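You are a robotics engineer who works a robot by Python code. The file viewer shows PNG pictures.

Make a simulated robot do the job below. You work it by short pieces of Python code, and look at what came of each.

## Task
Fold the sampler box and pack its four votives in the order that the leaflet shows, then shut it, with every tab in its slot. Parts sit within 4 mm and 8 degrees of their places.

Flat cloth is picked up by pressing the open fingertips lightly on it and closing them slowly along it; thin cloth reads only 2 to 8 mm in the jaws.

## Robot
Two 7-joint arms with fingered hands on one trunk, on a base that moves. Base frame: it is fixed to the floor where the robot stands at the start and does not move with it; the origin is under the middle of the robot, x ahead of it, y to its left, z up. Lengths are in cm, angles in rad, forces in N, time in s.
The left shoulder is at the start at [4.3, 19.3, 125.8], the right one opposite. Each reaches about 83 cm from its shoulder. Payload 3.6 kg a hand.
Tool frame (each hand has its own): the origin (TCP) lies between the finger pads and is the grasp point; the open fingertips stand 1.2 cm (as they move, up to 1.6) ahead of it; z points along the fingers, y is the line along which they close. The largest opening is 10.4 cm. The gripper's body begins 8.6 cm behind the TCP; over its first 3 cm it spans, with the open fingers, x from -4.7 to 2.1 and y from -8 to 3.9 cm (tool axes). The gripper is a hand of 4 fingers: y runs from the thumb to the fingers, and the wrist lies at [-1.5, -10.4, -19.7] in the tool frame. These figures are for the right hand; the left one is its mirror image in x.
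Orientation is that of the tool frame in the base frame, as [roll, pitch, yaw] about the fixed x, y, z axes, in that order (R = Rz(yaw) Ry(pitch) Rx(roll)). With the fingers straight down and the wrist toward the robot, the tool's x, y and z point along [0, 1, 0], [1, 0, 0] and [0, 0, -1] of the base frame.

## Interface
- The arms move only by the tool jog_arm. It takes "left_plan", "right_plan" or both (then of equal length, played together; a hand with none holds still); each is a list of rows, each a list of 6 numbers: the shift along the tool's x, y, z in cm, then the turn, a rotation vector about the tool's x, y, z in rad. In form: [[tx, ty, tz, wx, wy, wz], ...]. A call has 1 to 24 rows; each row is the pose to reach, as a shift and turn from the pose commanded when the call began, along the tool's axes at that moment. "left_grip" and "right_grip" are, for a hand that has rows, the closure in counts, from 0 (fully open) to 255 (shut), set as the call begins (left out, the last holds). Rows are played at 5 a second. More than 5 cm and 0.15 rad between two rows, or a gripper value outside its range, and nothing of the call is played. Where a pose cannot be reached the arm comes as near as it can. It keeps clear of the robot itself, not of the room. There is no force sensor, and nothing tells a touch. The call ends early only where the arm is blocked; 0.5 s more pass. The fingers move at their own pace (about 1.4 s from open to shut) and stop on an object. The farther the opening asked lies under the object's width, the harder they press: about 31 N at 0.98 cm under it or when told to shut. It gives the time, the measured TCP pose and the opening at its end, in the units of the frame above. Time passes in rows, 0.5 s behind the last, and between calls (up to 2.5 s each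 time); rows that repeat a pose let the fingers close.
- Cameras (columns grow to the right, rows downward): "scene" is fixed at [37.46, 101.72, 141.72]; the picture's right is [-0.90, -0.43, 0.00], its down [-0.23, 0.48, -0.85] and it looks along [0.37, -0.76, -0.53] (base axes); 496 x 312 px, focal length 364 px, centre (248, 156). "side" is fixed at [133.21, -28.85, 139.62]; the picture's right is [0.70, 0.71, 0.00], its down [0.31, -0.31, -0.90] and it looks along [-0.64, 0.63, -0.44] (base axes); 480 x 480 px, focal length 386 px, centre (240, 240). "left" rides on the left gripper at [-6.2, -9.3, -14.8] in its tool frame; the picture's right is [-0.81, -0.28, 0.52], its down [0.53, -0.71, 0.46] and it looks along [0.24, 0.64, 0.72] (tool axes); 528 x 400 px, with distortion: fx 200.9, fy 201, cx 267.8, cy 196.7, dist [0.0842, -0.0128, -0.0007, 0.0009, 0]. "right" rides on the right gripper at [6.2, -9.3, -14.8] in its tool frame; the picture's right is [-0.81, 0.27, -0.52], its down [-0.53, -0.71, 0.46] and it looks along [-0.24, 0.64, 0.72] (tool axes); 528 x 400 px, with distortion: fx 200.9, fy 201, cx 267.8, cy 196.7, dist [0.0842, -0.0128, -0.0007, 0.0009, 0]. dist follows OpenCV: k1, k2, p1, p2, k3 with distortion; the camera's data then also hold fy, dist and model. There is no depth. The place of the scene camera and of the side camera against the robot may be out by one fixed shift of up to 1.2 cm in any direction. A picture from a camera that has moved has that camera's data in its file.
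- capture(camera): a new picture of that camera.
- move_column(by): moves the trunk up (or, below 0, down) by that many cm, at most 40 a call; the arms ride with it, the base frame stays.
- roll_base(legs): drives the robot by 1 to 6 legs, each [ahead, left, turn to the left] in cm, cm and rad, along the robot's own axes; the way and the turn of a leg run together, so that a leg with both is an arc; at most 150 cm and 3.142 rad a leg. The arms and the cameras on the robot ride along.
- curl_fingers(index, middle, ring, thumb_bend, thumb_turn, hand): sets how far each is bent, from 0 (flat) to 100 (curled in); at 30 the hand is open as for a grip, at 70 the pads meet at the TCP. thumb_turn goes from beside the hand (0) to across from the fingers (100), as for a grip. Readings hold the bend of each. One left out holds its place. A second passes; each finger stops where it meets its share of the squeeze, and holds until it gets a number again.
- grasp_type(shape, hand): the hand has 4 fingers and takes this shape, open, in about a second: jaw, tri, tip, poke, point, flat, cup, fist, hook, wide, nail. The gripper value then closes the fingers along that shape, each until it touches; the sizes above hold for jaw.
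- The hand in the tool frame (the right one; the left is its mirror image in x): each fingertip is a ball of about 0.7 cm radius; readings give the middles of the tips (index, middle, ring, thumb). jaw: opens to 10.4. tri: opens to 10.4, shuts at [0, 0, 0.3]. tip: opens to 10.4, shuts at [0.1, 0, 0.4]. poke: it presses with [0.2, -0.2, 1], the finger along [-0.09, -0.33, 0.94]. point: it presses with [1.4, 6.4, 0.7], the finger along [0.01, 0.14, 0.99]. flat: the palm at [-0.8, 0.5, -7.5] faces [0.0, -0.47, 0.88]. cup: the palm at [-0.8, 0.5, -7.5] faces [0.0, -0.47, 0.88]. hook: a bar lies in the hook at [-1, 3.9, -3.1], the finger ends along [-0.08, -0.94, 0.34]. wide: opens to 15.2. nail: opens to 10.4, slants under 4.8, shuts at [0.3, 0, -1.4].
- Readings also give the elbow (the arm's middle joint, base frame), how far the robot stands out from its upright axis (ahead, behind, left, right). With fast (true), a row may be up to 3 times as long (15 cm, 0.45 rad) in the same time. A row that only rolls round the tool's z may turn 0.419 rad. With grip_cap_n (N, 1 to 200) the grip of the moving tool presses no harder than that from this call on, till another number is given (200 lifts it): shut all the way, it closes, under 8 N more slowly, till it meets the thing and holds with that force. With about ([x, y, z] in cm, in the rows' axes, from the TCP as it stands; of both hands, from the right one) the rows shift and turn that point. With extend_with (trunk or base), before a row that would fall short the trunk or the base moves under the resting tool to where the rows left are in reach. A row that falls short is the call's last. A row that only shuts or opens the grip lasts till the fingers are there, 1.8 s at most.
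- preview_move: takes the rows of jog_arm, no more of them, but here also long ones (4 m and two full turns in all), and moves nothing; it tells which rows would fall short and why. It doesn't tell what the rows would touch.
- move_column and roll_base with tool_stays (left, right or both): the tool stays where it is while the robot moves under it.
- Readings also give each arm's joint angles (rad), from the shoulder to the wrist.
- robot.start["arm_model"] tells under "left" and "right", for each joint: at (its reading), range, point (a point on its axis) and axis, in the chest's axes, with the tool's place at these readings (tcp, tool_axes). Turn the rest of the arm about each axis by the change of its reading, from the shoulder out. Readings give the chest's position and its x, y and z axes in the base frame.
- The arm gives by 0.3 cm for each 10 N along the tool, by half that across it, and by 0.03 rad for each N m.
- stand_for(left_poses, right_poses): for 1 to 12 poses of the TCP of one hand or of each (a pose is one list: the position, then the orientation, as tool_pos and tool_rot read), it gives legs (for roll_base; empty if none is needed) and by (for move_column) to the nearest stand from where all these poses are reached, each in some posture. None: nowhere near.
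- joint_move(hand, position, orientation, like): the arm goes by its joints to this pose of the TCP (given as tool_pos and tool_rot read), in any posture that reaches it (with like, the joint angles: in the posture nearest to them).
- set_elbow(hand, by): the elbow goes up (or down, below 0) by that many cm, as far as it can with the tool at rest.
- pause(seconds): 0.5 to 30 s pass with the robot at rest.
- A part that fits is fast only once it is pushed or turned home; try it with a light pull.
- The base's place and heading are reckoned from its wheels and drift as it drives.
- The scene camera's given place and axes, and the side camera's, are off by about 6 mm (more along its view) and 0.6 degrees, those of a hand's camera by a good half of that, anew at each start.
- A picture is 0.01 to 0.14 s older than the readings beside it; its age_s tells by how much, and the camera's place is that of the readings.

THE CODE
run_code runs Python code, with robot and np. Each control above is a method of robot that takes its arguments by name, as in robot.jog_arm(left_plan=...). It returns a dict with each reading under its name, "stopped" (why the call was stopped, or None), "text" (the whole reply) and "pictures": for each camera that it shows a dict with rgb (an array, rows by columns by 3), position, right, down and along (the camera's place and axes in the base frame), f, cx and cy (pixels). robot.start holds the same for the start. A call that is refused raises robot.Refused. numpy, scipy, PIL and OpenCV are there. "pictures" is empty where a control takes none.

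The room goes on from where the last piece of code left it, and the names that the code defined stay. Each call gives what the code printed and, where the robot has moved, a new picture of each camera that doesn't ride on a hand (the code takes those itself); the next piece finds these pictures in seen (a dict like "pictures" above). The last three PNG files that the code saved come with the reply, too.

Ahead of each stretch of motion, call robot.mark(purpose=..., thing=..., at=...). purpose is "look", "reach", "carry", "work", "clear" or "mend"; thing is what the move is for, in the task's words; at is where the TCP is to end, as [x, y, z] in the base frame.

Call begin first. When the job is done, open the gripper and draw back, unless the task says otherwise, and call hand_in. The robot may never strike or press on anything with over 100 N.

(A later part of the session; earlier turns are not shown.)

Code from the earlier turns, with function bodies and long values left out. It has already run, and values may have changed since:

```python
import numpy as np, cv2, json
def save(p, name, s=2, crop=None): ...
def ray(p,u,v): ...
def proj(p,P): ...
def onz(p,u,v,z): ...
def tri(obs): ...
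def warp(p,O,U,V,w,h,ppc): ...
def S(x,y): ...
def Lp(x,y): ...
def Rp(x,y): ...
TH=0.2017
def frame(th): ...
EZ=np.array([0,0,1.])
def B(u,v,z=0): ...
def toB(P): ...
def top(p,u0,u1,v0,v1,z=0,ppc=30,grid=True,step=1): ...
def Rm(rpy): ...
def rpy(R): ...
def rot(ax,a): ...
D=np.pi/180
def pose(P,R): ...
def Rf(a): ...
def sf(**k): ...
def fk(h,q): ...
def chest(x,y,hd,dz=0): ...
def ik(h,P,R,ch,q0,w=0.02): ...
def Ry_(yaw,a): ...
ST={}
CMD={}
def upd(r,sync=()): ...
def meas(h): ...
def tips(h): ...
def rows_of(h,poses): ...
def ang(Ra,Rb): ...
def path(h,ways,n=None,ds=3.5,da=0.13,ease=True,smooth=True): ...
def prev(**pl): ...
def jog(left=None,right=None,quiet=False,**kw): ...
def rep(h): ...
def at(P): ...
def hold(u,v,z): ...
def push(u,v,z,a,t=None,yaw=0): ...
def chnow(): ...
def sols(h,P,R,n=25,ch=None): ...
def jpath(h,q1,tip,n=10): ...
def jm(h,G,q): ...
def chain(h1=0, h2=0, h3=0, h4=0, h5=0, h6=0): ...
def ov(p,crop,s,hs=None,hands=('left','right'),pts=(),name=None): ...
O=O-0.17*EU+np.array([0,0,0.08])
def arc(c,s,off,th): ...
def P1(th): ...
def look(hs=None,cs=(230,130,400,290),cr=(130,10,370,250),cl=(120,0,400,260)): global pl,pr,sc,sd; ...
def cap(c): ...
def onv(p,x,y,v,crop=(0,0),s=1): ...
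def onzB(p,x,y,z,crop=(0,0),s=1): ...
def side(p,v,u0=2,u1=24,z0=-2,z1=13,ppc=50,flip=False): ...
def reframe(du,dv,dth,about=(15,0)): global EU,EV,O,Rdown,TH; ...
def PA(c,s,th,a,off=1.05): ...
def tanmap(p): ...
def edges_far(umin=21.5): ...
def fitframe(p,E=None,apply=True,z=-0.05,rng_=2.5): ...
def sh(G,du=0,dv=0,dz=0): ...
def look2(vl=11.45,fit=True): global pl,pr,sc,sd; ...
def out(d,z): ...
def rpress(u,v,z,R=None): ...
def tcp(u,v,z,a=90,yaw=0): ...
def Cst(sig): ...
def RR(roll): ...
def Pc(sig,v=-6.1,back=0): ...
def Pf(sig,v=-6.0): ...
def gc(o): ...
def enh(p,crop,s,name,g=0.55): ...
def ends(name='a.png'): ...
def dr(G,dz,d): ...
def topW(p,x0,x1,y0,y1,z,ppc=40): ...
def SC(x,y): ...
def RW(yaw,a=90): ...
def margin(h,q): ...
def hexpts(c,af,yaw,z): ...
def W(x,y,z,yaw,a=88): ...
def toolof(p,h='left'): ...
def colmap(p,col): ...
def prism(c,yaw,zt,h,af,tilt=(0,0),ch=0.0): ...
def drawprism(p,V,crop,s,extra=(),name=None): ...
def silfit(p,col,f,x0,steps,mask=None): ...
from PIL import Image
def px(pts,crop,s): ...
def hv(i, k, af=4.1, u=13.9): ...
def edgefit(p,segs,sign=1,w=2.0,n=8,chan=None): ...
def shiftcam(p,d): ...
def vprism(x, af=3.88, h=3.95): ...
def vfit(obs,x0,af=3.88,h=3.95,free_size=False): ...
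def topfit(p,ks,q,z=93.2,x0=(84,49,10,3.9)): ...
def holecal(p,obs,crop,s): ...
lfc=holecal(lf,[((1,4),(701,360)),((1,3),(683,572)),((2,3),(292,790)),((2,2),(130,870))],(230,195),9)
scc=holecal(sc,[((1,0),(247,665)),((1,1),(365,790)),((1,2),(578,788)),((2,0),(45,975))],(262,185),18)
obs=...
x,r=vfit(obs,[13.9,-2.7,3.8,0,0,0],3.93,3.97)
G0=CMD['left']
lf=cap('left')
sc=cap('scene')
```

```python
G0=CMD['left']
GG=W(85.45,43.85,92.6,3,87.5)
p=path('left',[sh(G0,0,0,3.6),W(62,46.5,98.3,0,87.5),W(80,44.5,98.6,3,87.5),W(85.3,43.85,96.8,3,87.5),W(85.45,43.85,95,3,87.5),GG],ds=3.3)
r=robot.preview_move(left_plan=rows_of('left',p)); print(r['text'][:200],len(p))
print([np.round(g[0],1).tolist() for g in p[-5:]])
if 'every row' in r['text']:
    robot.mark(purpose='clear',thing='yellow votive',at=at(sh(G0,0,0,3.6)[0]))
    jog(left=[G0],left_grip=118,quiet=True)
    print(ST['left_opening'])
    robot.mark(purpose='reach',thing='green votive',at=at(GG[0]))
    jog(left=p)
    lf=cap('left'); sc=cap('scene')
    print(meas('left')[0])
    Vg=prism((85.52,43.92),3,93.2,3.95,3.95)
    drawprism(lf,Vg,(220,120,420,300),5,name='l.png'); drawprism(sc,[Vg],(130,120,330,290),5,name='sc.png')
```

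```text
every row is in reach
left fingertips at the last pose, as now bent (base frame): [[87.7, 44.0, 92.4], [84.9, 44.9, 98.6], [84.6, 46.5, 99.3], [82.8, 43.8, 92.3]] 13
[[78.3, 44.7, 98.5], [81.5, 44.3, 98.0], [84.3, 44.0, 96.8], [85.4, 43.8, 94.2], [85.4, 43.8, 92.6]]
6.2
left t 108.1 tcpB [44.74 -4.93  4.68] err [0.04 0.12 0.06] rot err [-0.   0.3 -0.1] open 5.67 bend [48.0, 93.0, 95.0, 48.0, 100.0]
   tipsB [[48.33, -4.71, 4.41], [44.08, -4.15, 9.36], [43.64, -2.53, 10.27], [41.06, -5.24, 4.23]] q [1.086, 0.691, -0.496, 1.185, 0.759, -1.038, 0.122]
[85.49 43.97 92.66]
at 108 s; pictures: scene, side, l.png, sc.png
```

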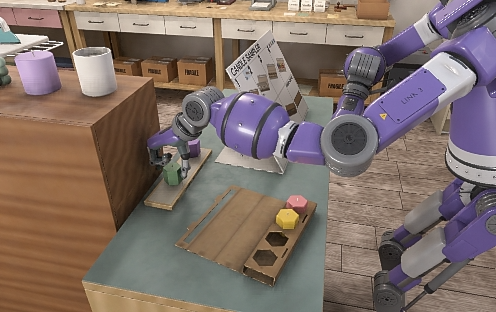

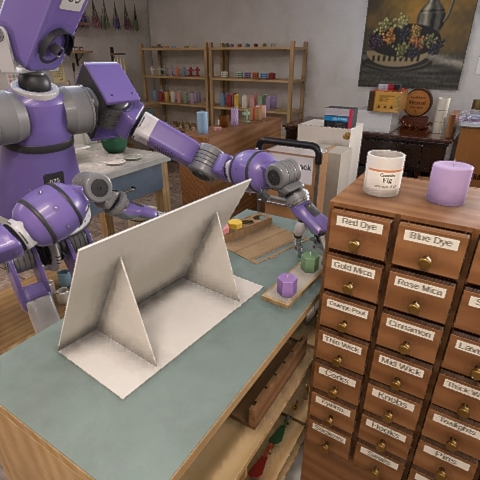

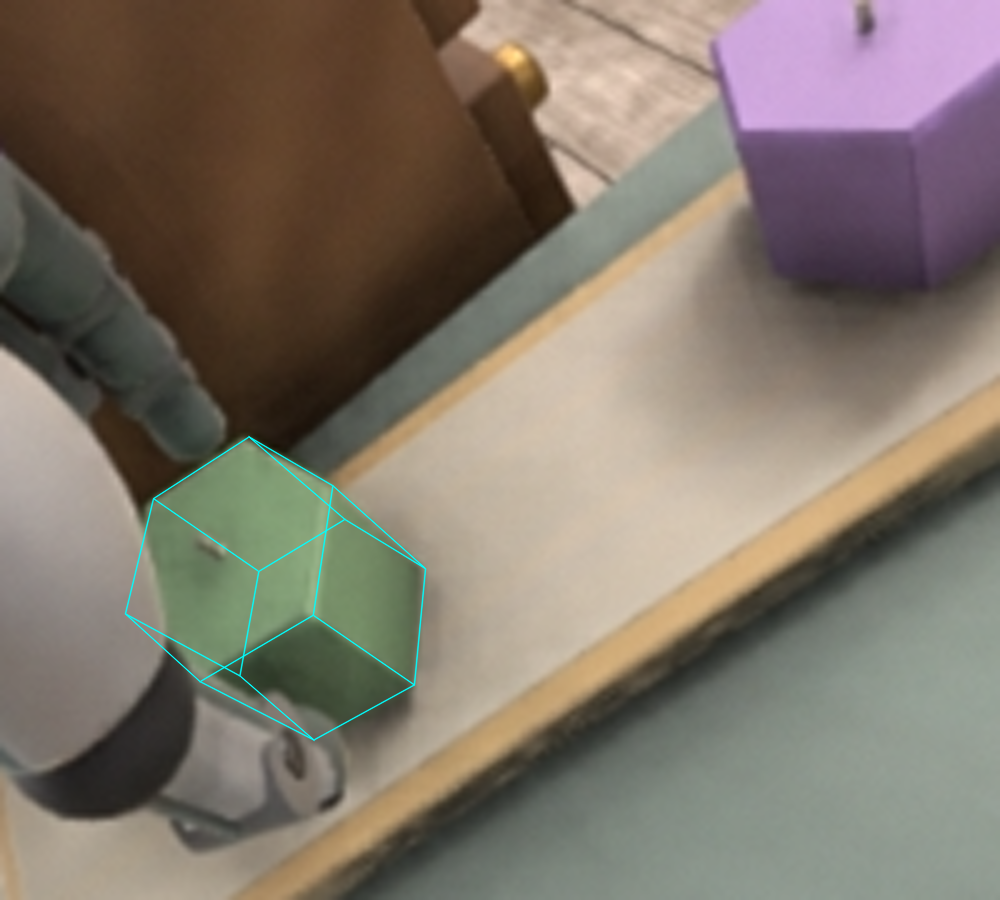

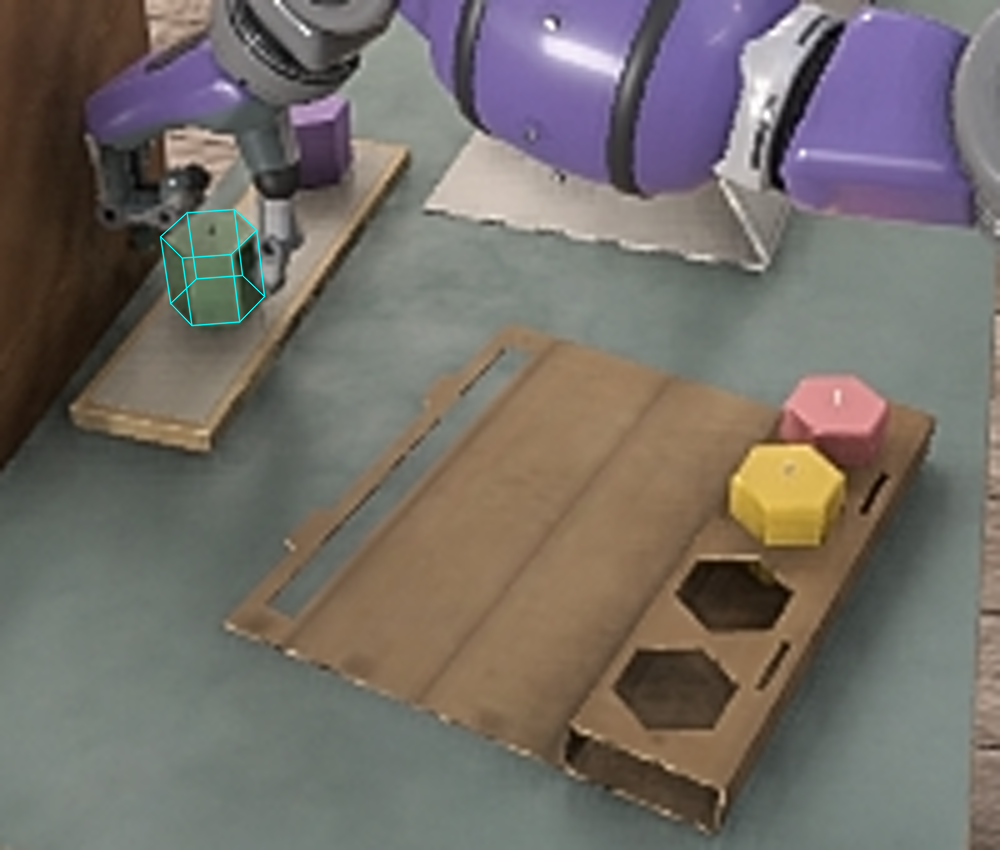

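```python
print(ST['left_elbow'])
lfP=lf
G=CMD['left']
GH=tcp(13.7,2.7,6.9,87.5,0)
ways=[W(85.2,43.9,96.6,3,87.5),W(80.5,45.2,98.2,2,87.5),W(66,50.5,98.6,0,87.5),(GH[0]+[1.2,0,2.4],GH[1]),GH]
p=path('left',ways,ds=3.0)
r=robot.preview_move(left_plan=rows_of('left',p)); print(r['text'][:300])
if 'every row' in r['text']:
    robot.mark(purpose='reach',thing='green votive',at=at(G[0]))
    jog(left=[G,G],left_grip=255,grip_cap_n=14)
    if 3.2<ST['left_opening']<3.9:
        robot.mark(purpose='carry',thing='green votive',at=at(GH[0]))
        jog(left=p)
        lf=cap('left'); sc=cap('scene')
        print(toB(toolof(lf)[0]),ST['left_fingertips'],ST['left_elbow'])
        Image.fromarray(np.vstack([top(lf,9,21,-6,11,2.47,50),top(sc,9,21,-6,11,2.47,50)])).save('a.png')
        enh(lf,(230,195,350,305),9,'l2.png',0.9)
        enh(sc,(250,205,300,260),18,'c.png',0.9)
```

```text
[45.31, 44.32, 109.47]
every row is in reach
left fingertips at the last pose, as now bent (base frame): [[58.2, 52.7, 94.8], [54.1, 53.7, 99.7], [53.8, 55.3, 100.6], [51.1, 52.9, 94.6]]
left t 109.6 tcpB [44.73 -4.92  4.66] err [0.03 0.13 0.04] rot err [-0.1  0.  -0.1] open 3.4 bend [58.0, 96.0, 98.0, 55.0, 100.0]
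   tipsB [[46.95, -4.76, 4.26], [44.08, -4.15, 9.7], [43.58, -2.57, 10.53], [42.08, -5.2, 4.3]] q [1.084, 0.693, -0.496, 1.189, 0.759, -1.038, 0.124]
left t 112.9 tcpB [13.65  2.75  7.28] err [-0.05  0.05  0.38] rot err [-0.  -0.2 -0. ] open 3.37 bend [58.0, 100.0, 100.0, 55.0, 100.0]
   tipsB [[15.95, 2.91, 7.02], [13.07, 3.54, 13.15], [12.81, 5.3, 13.79], [10.98, 2.7, 6.91]] q [-0.391, 0.862, 0.798, 2.063, 1.185, -1.077, -0.147]
[13.72  2.64  7.29] [[0.17, 2.29, 0.37], [0.79, -0.31, -5.89], [2.55, -0.54, -6.54], [-0.05, -2.68, 0.25]] [15.25, 49.47, 110.15]
at 113 s; pictures: scene, side, a.png, l2.png, c.png
```

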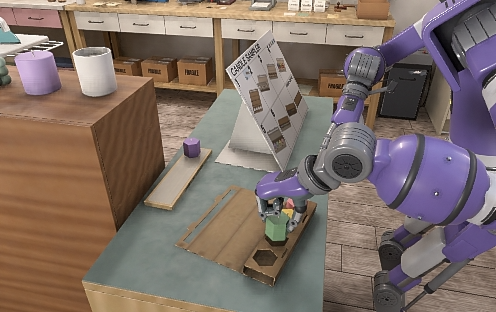

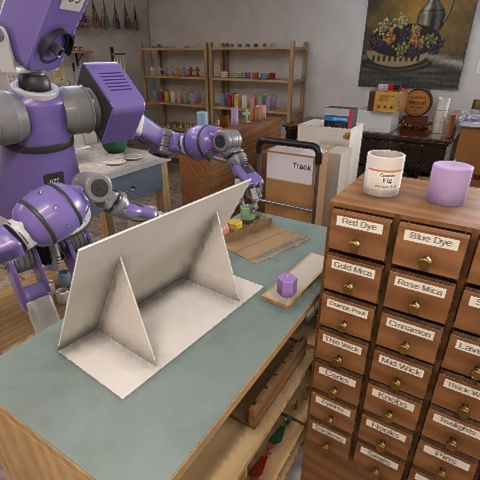

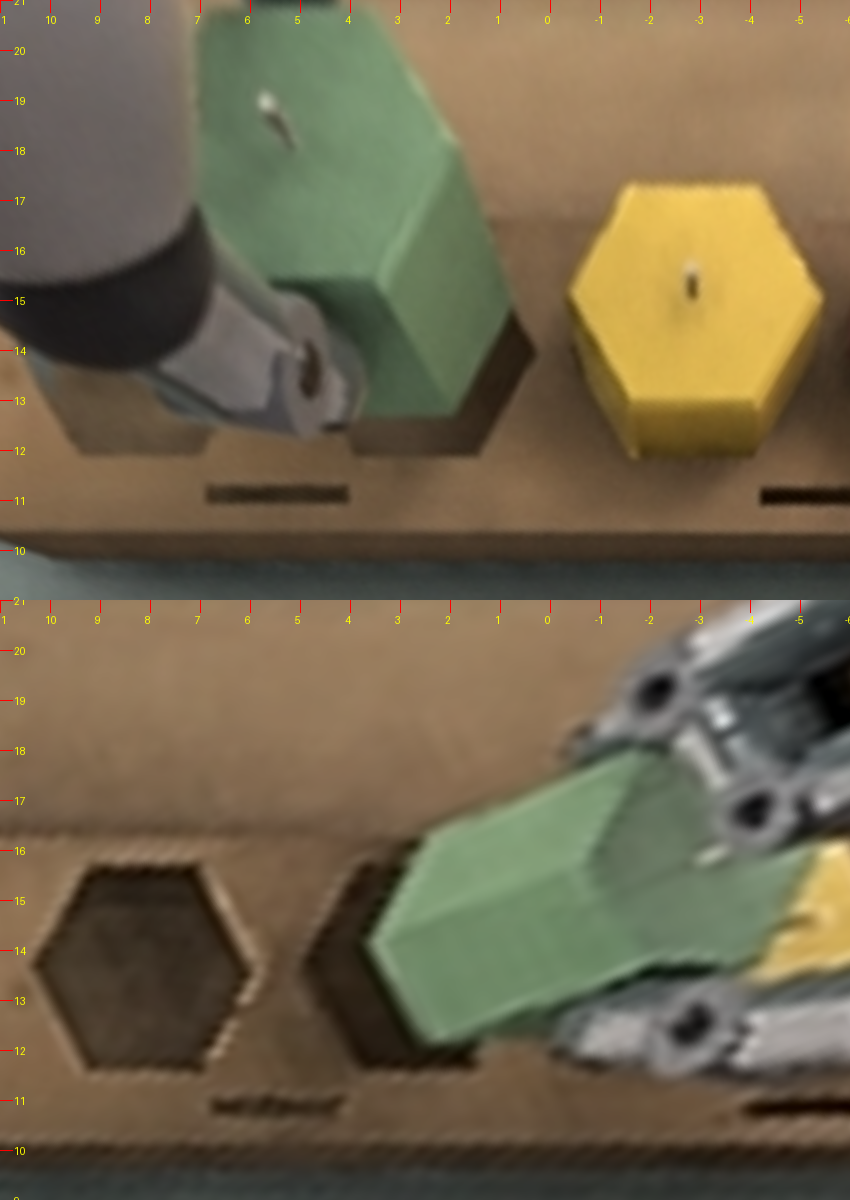

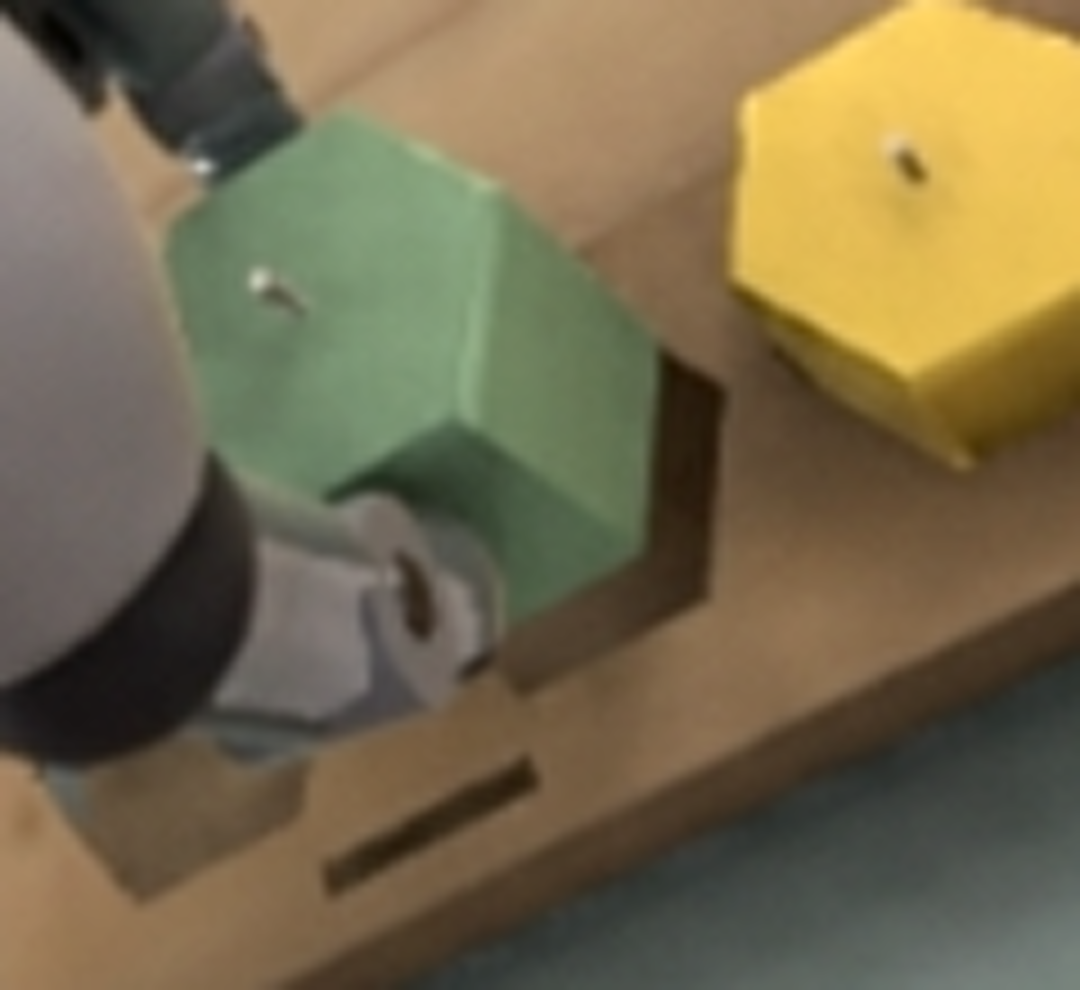

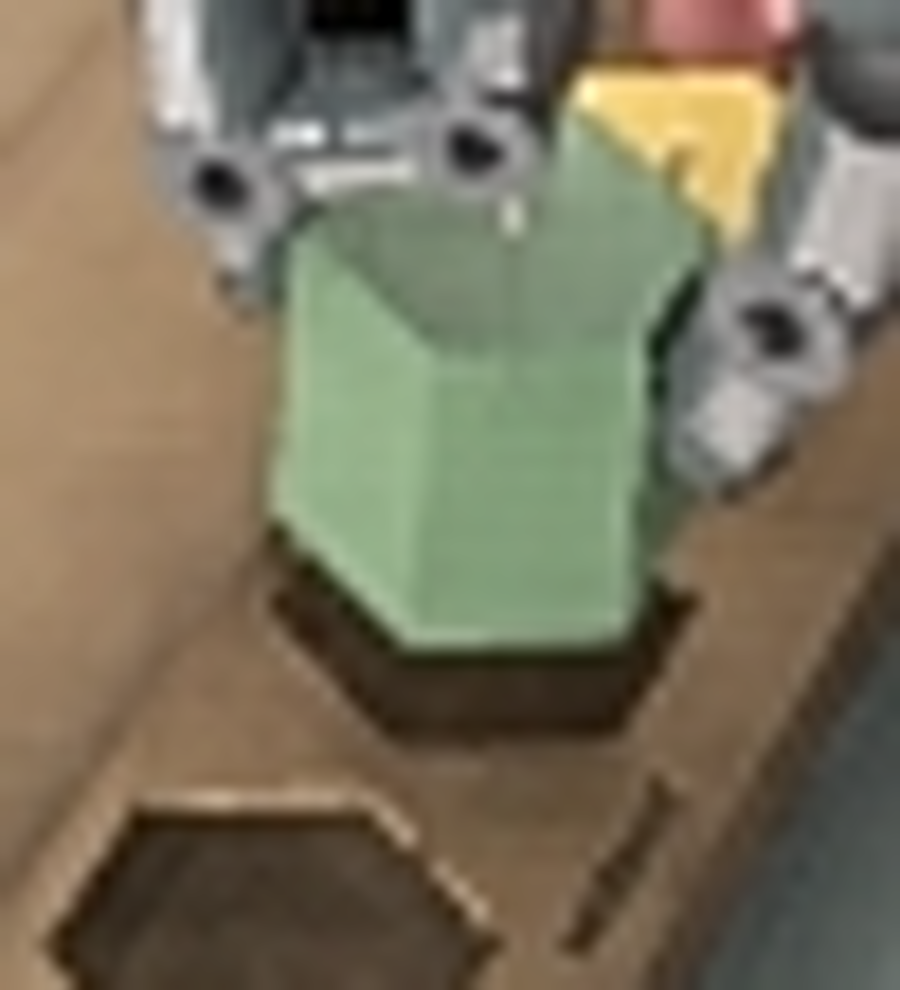

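```python
lfc=holecal(lf,[((2,4),(725,390)),((2,3),(708,600)),((2,2),(525,695))],(230,195),9)
scc=holecal(sc,[((2,0),(267,605)),((2,1),(392,742)),((2,2),(622,738)),((2,3),(705,598))],(250,205),18)
obs=[(lfc,[5,4,3,10,9,12],px([(345,107),(500,192),(462,420),(662,342),(642,552),(305,315)],(230,195),9),1),
     (scc,[0,1,2,3,6,7,8,12],px([(295,235),(432,352),(645,345),(715,240),(272,515),(408,648),(628,643),(512,245)],(250,205),18),1.5)]
x,r=vfit(obs,[13.9,2.7,3.8,0,0,0],3.93,3.97); print(np.round(x,2),np.round(r,1))
```

```text
[[-0.04, 0.04], [-0.04, 0.05], [-0.06, 0.04]]
[[0.22, 0.13], [0.19, 0.12], [0.26, 0.1], [0.26, 0.04]]
[13.95  2.78  3.85  1.99 -0.51 -0.92] [-0.   0.8 -0.3  0.4  0.7  0.4 -0.4  0.4  0.2 -0.1  0.4  0.2 -0.4  0.1
 -0.7  0.7 -0.   0.5  0.5 -1.8  0.3  0.3 -0.3 -0.1 -0.8 -0.5 -0.5 -1.5]
at 113 s; pictures: none, as the robot has not moved
```

```python
G0=CMD['left']
Rn=rot(EZ,-0.7*D)@G0[1]
robot.mark(purpose='carry',thing='green votive',at=at(sh(G0,0,0,-3.5)[0]))
jog(left=[(sh(G0,-0.04,-0.07,d)[0],Rn) for d in(-0.6,-1.15,-1.65,-2.3,-3.0,-3.5)])
lf=cap('left'); sc=cap('scene')
Image.fromarray(np.vstack([top(lf,9,19,-6,9,2.47,60),top(sc,9,19,-6,9,2.47,60)])).save('a.png')
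save(lfP,'b.png',2)
```

```text
left t 114.5 tcpB [13.51  2.72  3.9 ] err [-0.15  0.09  0.5 ] rot err [ 0.1 -0.1  0.1] open 3.35 bend [58.0, 100.0, 100.0, 55.0, 100.0]
   tipsB [[15.82, 2.87, 3.63], [12.94, 3.51, 9.77], [12.7, 5.27, 10.41], [10.81, 2.84, 3.55]] q [-0.379, 0.833, 0.71, 2.018, 1.152, -1.004, -0.197]
at 114 s; pictures: scene, side, a.png, b.png
```

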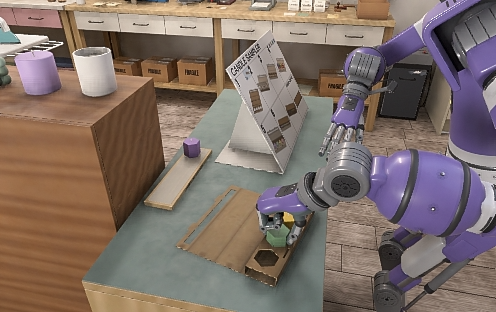

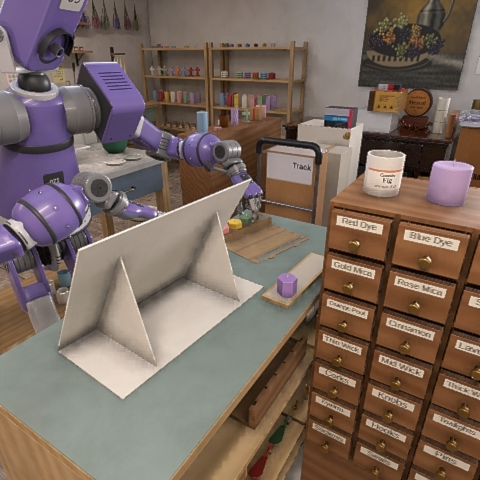

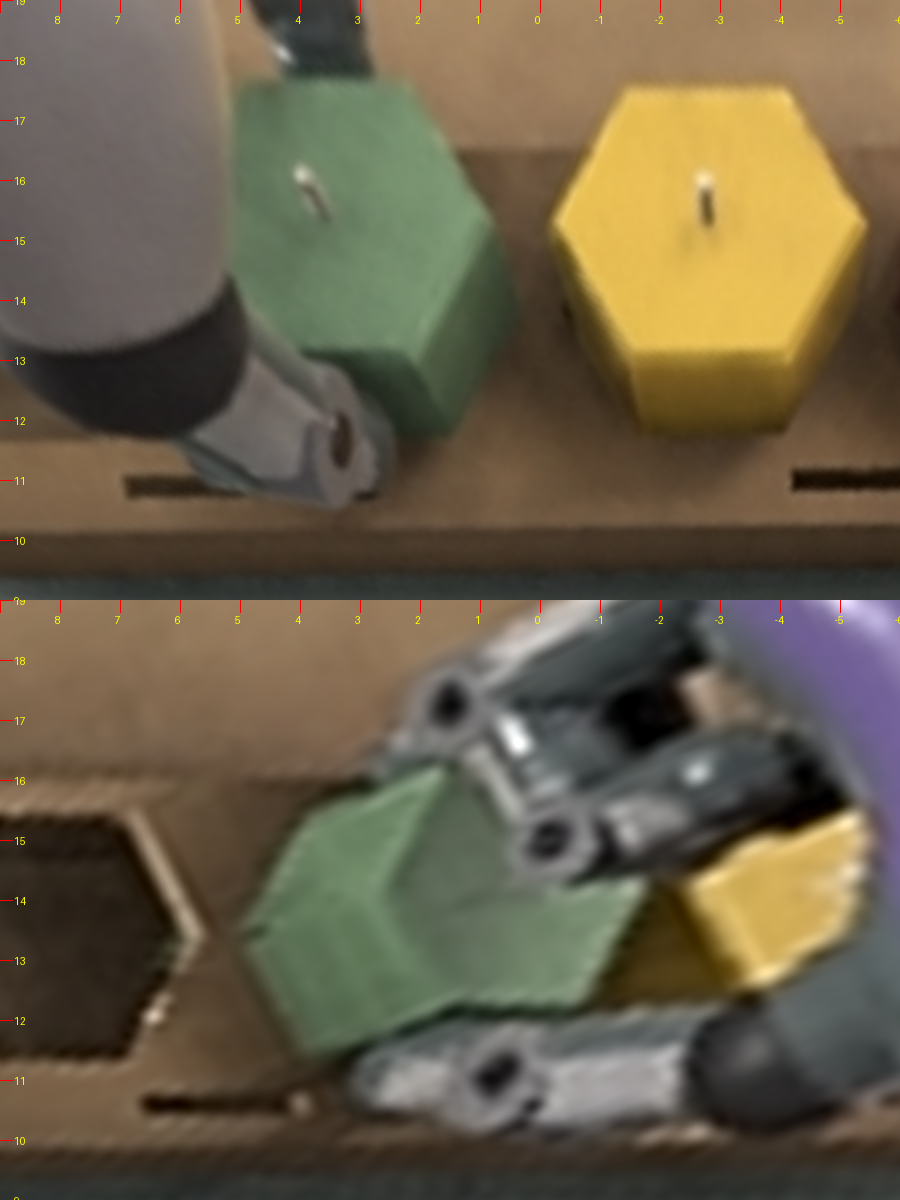

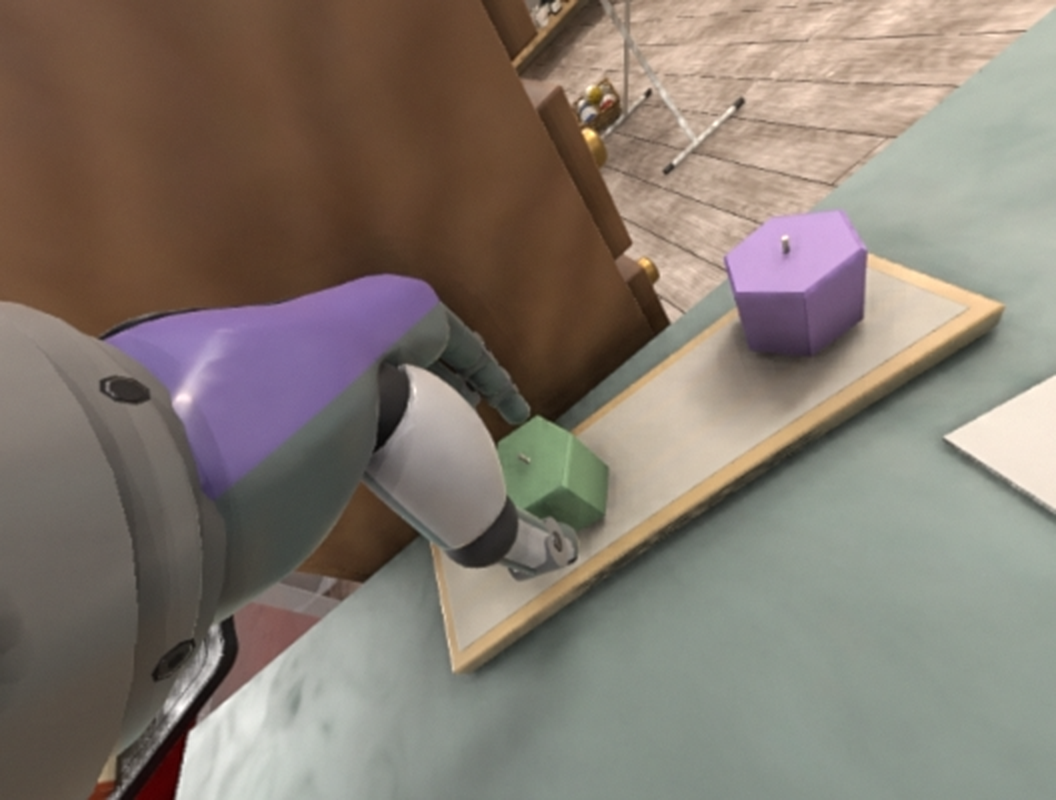

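```python
enh(lfP,(350,95,450,190),10,'l.png',0.9)
Image.fromarray(topW(lfP,84,93,27,36,93.2,90)).save('a.png')
G0=CMD['left']
GP=W(88.1,31.3,92.6,-47.5,87.5)
p=path('left',[sh(G0,0,0,3.6),W(62,51,98.3,-8,87.5),W(79,41.5,98.0,-42,87.5),W(87.6,31.9,96.8,-47.5,87.5),W(88.1,31.3,95,-47.5,87.5),GP],ds=3.4)
prev(left=p); print(len(p))
```

```text
every row is in reach
left fingertips at the last pose, as now bent (base frame): [[89.6, 29.9, 92.4], [88.3, 32.4, 98.6], [89.4, 33.7, 99.2], [86.3, 33.5, 92.3]]
16
at 114 s; pictures: scene, side, l.png, a.png
```

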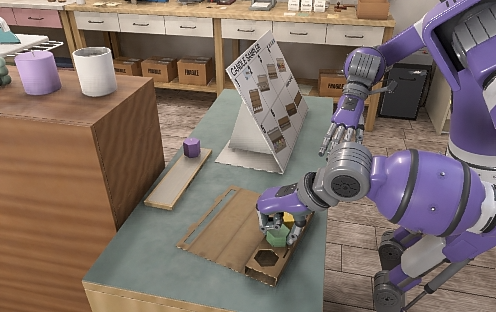

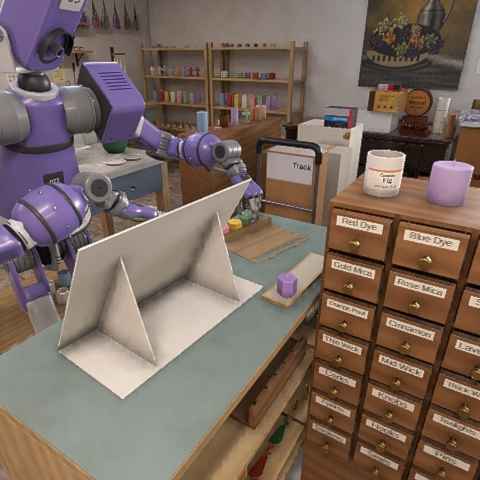

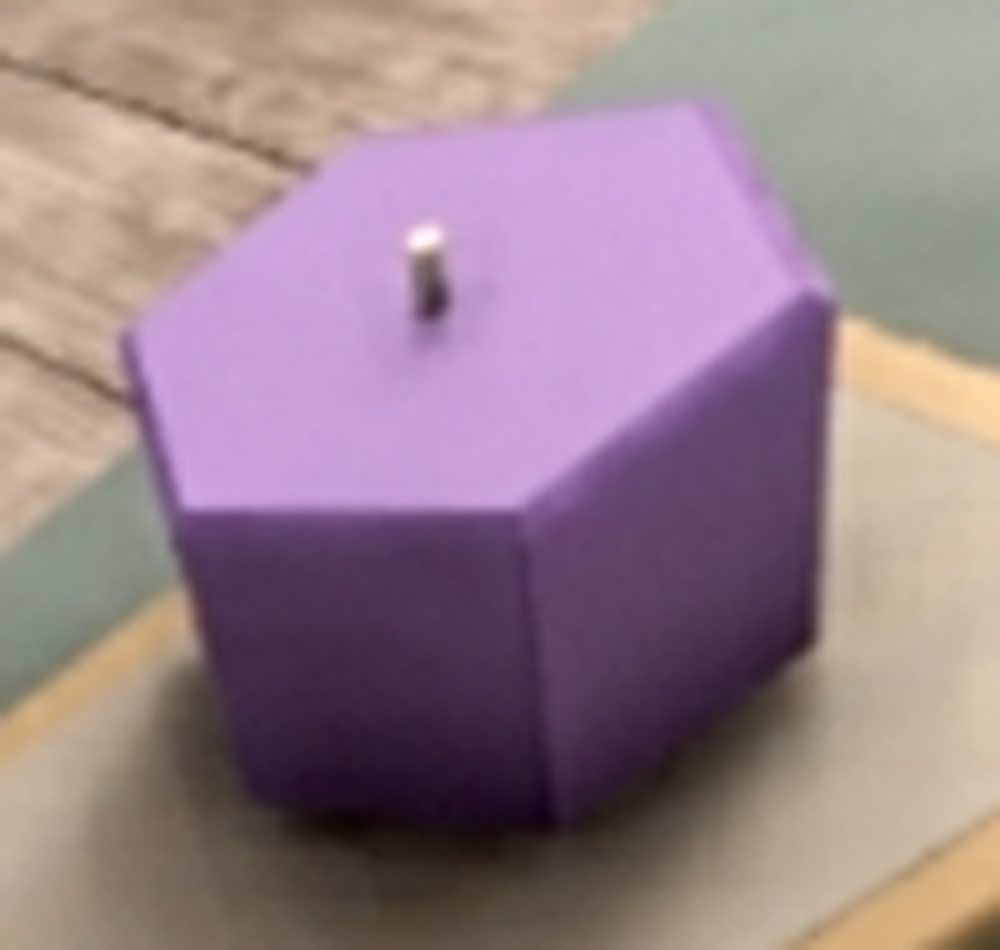

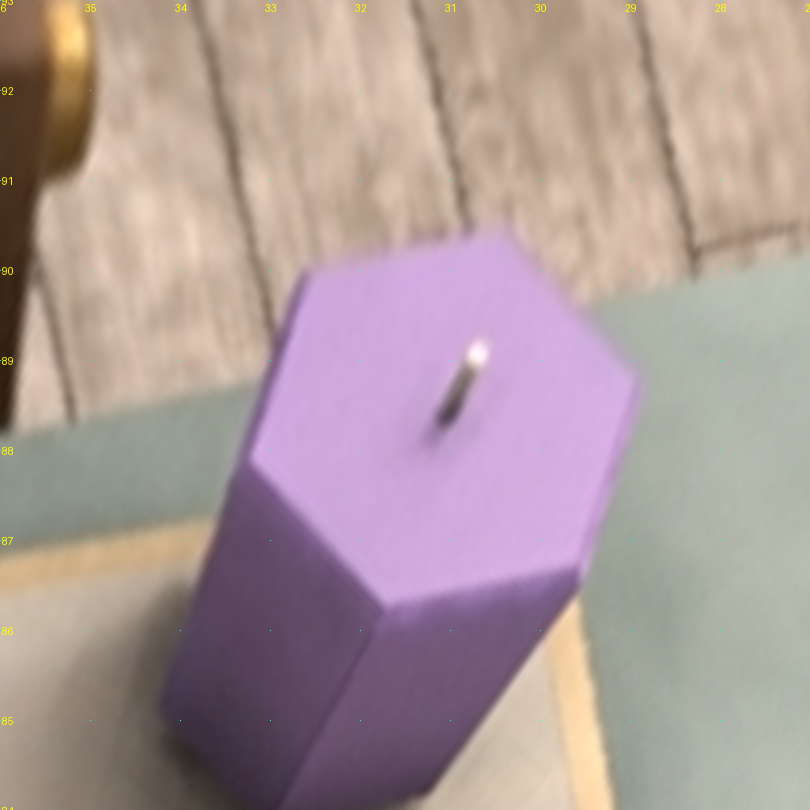

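```python
GP=W(88.22,31.2,92.6,-47.5,87.5)
p=path('left',[sh(G0,0,0,3.6),W(62,51,98.3,-8,87.5),W(79,41.5,98.0,-42,87.5),W(87.9,31.6,97.0,-47.5,87.5),W(88.22,31.2,95,-47.5,87.5),GP],ds=3.4)
cams=np.array([g[0]+g[1]@np.array([-6.2,-9.3,-14.8]) for g in p]); print(np.round(cams[-8:],1).tolist(), np.round([g[0] for g in p[-4:]],1).tolist())
r=robot.preview_move(left_plan=rows_of('left',p)); print(r['text'][:100])
if 'every row' in r['text'] and cams[:,1].min()>33:
    robot.mark(purpose='clear',thing='green votive',at=at(sh(G0,0,0,3.6)[0]))
    jog(left=[G0],left_grip=118,quiet=True)
    print(ST['left_opening'])
    robot.mark(purpose='reach',thing='purple votive',at=at(GP[0]))
    jog(left=p)
    lf=cap('left'); sc=cap('scene'); sd=cap('side')
    print(meas('left')[0],ST['left_elbow'])
    Vp=prism((88.33,31.08),12.5,93.2,3.95,3.95)
    drawprism(lf,Vp,(200,150,400,330),5,name='l.png'); drawprism(sd,[Vp],(200,150,350,320),6,name='sc.png')
```

```text
[[64.3, 44.0, 112.4], [67.2, 43.4, 112.4], [69.6, 41.5, 112.1], [71.8, 39.3, 111.9], [74.1, 37.2, 111.7], [76.1, 35.3, 111.0], [76.9, 34.4, 108.6], [76.9, 34.3, 107.0]] [[85.4, 34.4, 97.3], [87.4, 32.2, 96.6], [88.2, 31.2, 94.2], [88.2, 31.2, 92.6]]
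every row is in reach
left fingertips at the last pose, as now bent (base frame): [[89.7, 29.8, 92.4
6.09
left t 120.0 tcpB [ 48.03 -17.35   4.69] err [0.12 0.25 0.07] rot err [-0.1  0.1  0.1] open 5.6 bend [48.0, 93.0, 95.0, 48.0, 100.0]
   tipsB [[50.48, -19.84, 4.4], [48.16, -16.31, 9.39], [49.18, -14.94, 10.26], [45.51, -14.85, 4.23]] q [1.377, 0.414, -0.574, 0.649, 1.26, -1.178, -1.002]
[88.35 31.45 92.67] [52.93, 36.9, 113.64]
at 120 s; pictures: scene, side, l.png, sc.png
```

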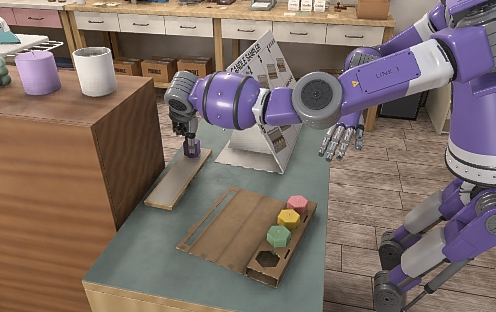

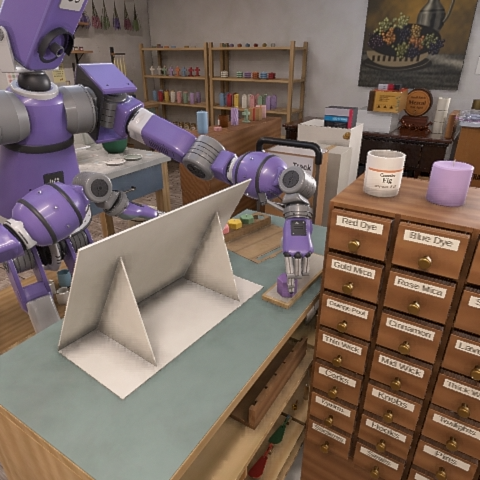

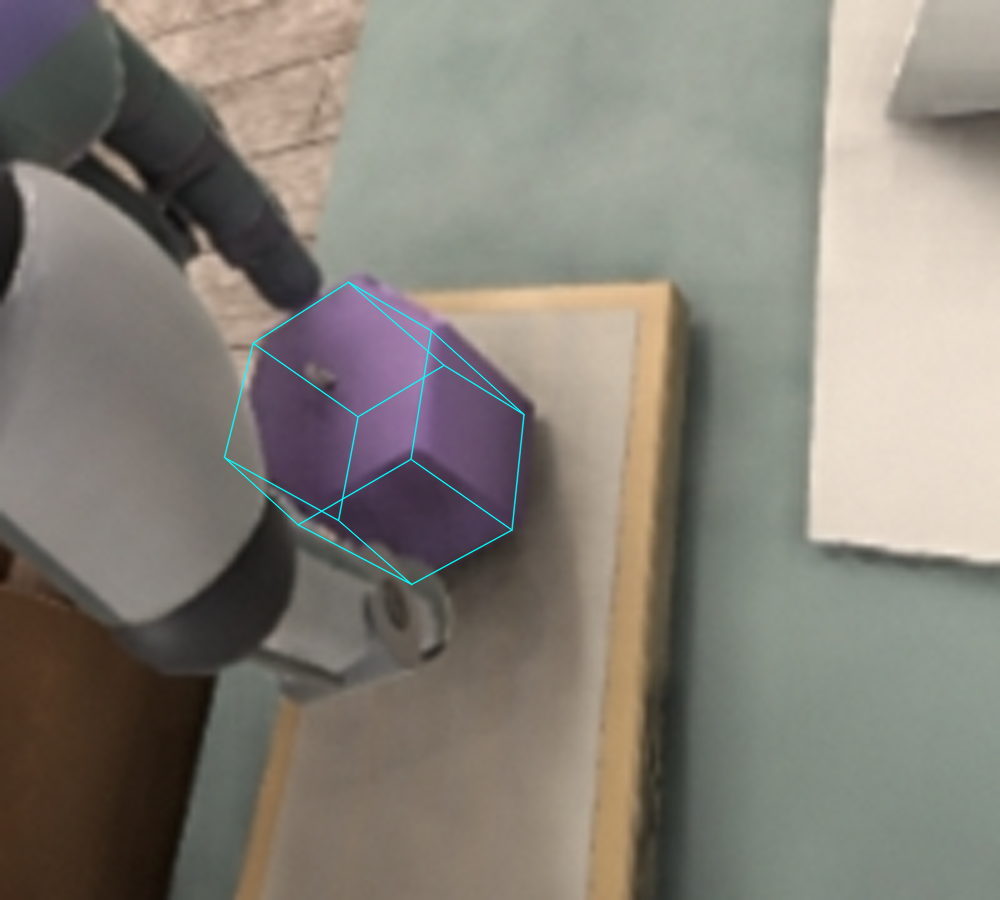

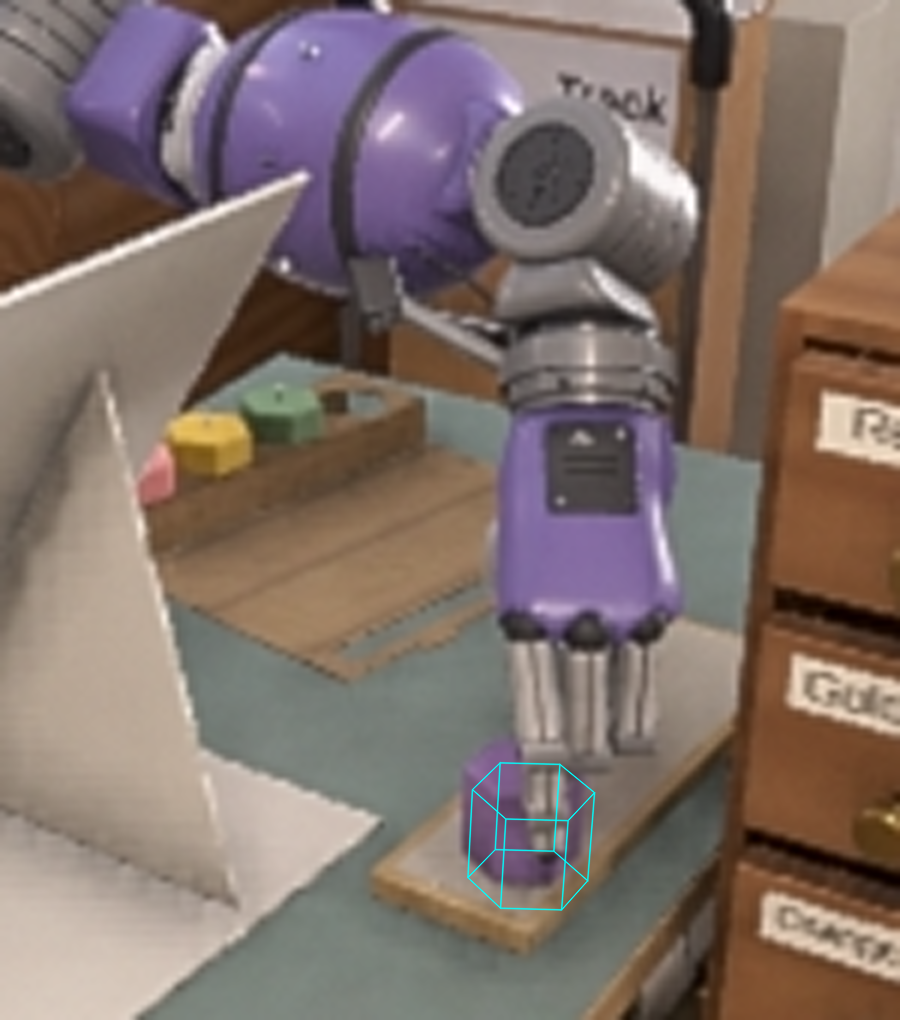

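```python
O_old,TH_old=O.copy(),TH
print(fitframe(sc))
print(O,TH)
Image.fromarray(np.vstack([top(sc,8,20,-13,13,2.47,40),top(sc,16,34,-13,13,0,40)])).save('b.png')
```

```text
fit [-0.47  0.31  0.03] -0.198
O [40.47 50.11 87.98] TH -0.008382866047298262
[-0.47  0.31  0.03]
[40.47 50.11 87.98] -0.008382866047298262
at 120 s; pictures: b.png
```

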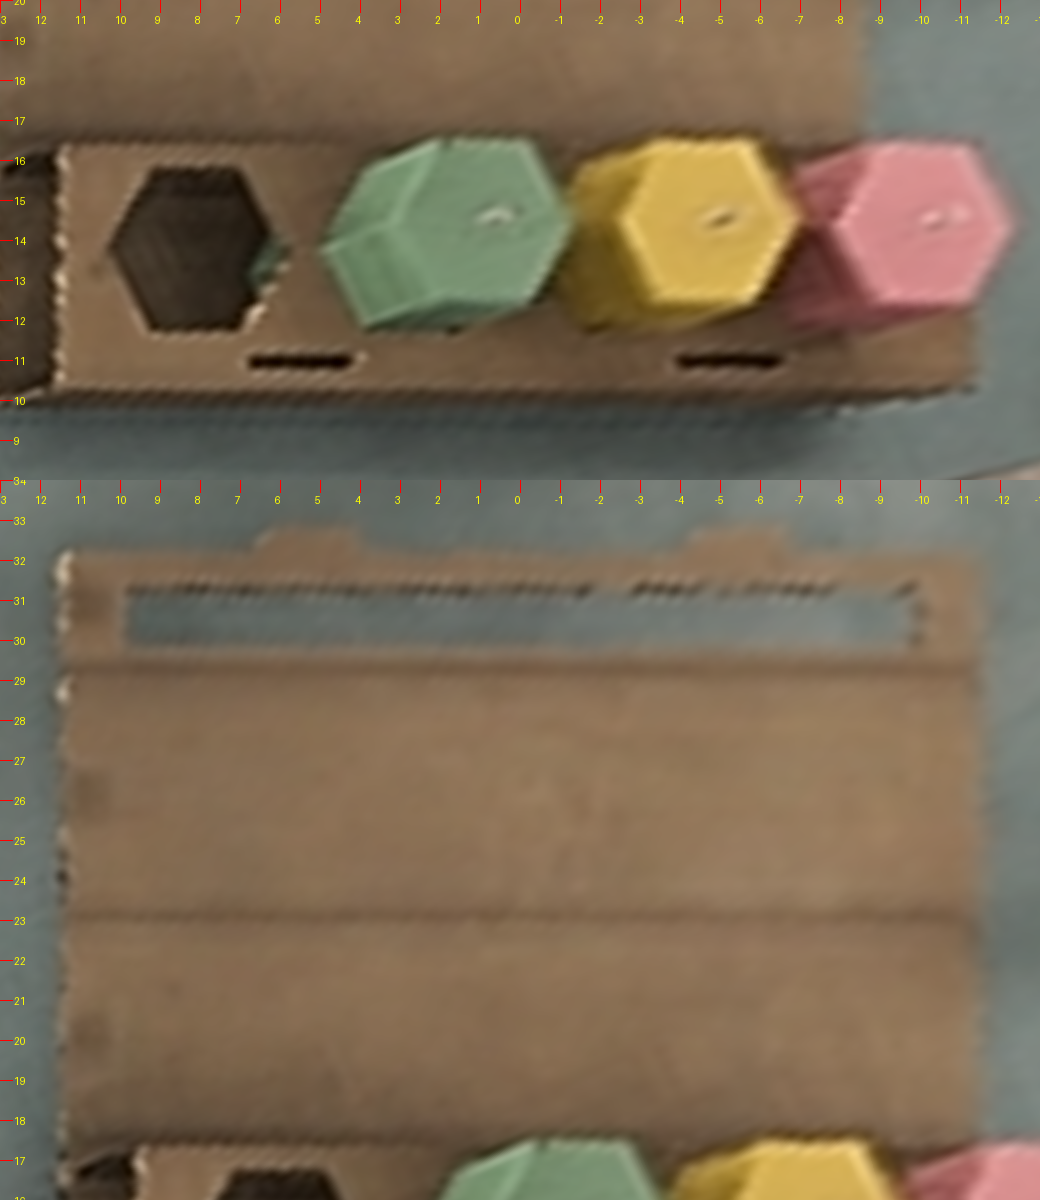

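```python
G=CMD['left']; G=(G[0]-0.35*G[1][:,0],G[1])
GH=tcp(13.7,8.05,6.9,87.5,0)
old=CMD['left']; CMD['left']=G
ways=[W(87.8,31.4,96.4,-47.5,87.5),W(84.5,35.5,97.6,-46,87.5),W(78,43,98.2,-36,87.5),W(63,55,98.6,-8,87.5),(GH[0]+[1.0,0,2.4],GH[1]),GH]
p=path('left',ways,ds=3.0,da=0.11); CMD['left']=old
cams=np.array([g[0]+g[1]@np.array([-6.2,-9.3,-14.8]) for g in p]); print(cams[:,1].min(),len(p))
r=robot.preview_move(left_plan=rows_of('left',p)); print(r['text'][:300])
if 'every row' in r['text']:
    robot.mark(purpose='reach',thing='purple votive',at=at(G[0]))
    jog(left=[G,G,G,G,G],left_grip=255,grip_cap_n=14)
    if 3.2<ST['left_opening']<3.9:
        robot.mark(purpose='carry',thing='purple votive',at=at(GH[0]))
        jog(left=p)
        lf=cap('left'); sc=cap('scene')
        print(toB(toolof(lf)[0]),ST['left_fingertips'],ST['left_elbow'])
        Image.fromarray(np.vstack([top(lf,9,21,-1,16,2.47,50),top(sc,9,21,-1,16,2.47,50)])).save('a.png')
        enh(lf,(230,195,350,305),9,'l2.png',0.9)
        enh(sc,(240,222,290,277),18,'c.png',0.9)
```

```text
34.26673812909595 18
every row is in reach
left fingertips at the last pose, as now bent (base frame): [[57.7, 58.2, 94.8], [53.6, 59.0, 99.8], [53.2, 60.7, 100.6], [50.6, 58.2, 94.6]]
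left t 121.5 tcpB [ 47.65 -18.36   4.73] err [-0.01  0.4   0.11] rot err [-0.   0.1  0.1] open 3.34 bend [58.0, 96.0, 98.0, 55.0, 100.0]
   tipsB [[49.29, -19.95, 4.46], [47.8, -17.31, 9.88], [48.79, -15.86, 10.75], [45.78, -16.4, 4.34]] q [1.36, 0.426, -0.576, 0.693, 1.257, -1.18, -0.977]
left t 125.6 tcpB [13.55  8.12  7.22] err [-0.15  0.07  0.32] rot err [-0.1 -0.1 -0. ] open 3.35 bend [58.0, 100.0, 100.0, 55.0, 100.0]
   tipsB [[15.84, 8.23, 6.95], [12.97, 8.94, 13.1], [12.79, 10.64, 13.76], [10.85, 8.09, 6.83]] q [-0.354, 0.878, 0.857, 1.89, 1.283, -1.101, -0.305]
[13.57  8.04  7.22] [[0.11, 2.27, 0.37], [0.81, -0.32, -5.9], [2.51, -0.47, -6.57], [-0.03, -2.72, 0.27]] [15.95, 49.57, 110.37]
at 126 s; pictures: scene, side, a.png, l2.png, c.png
```

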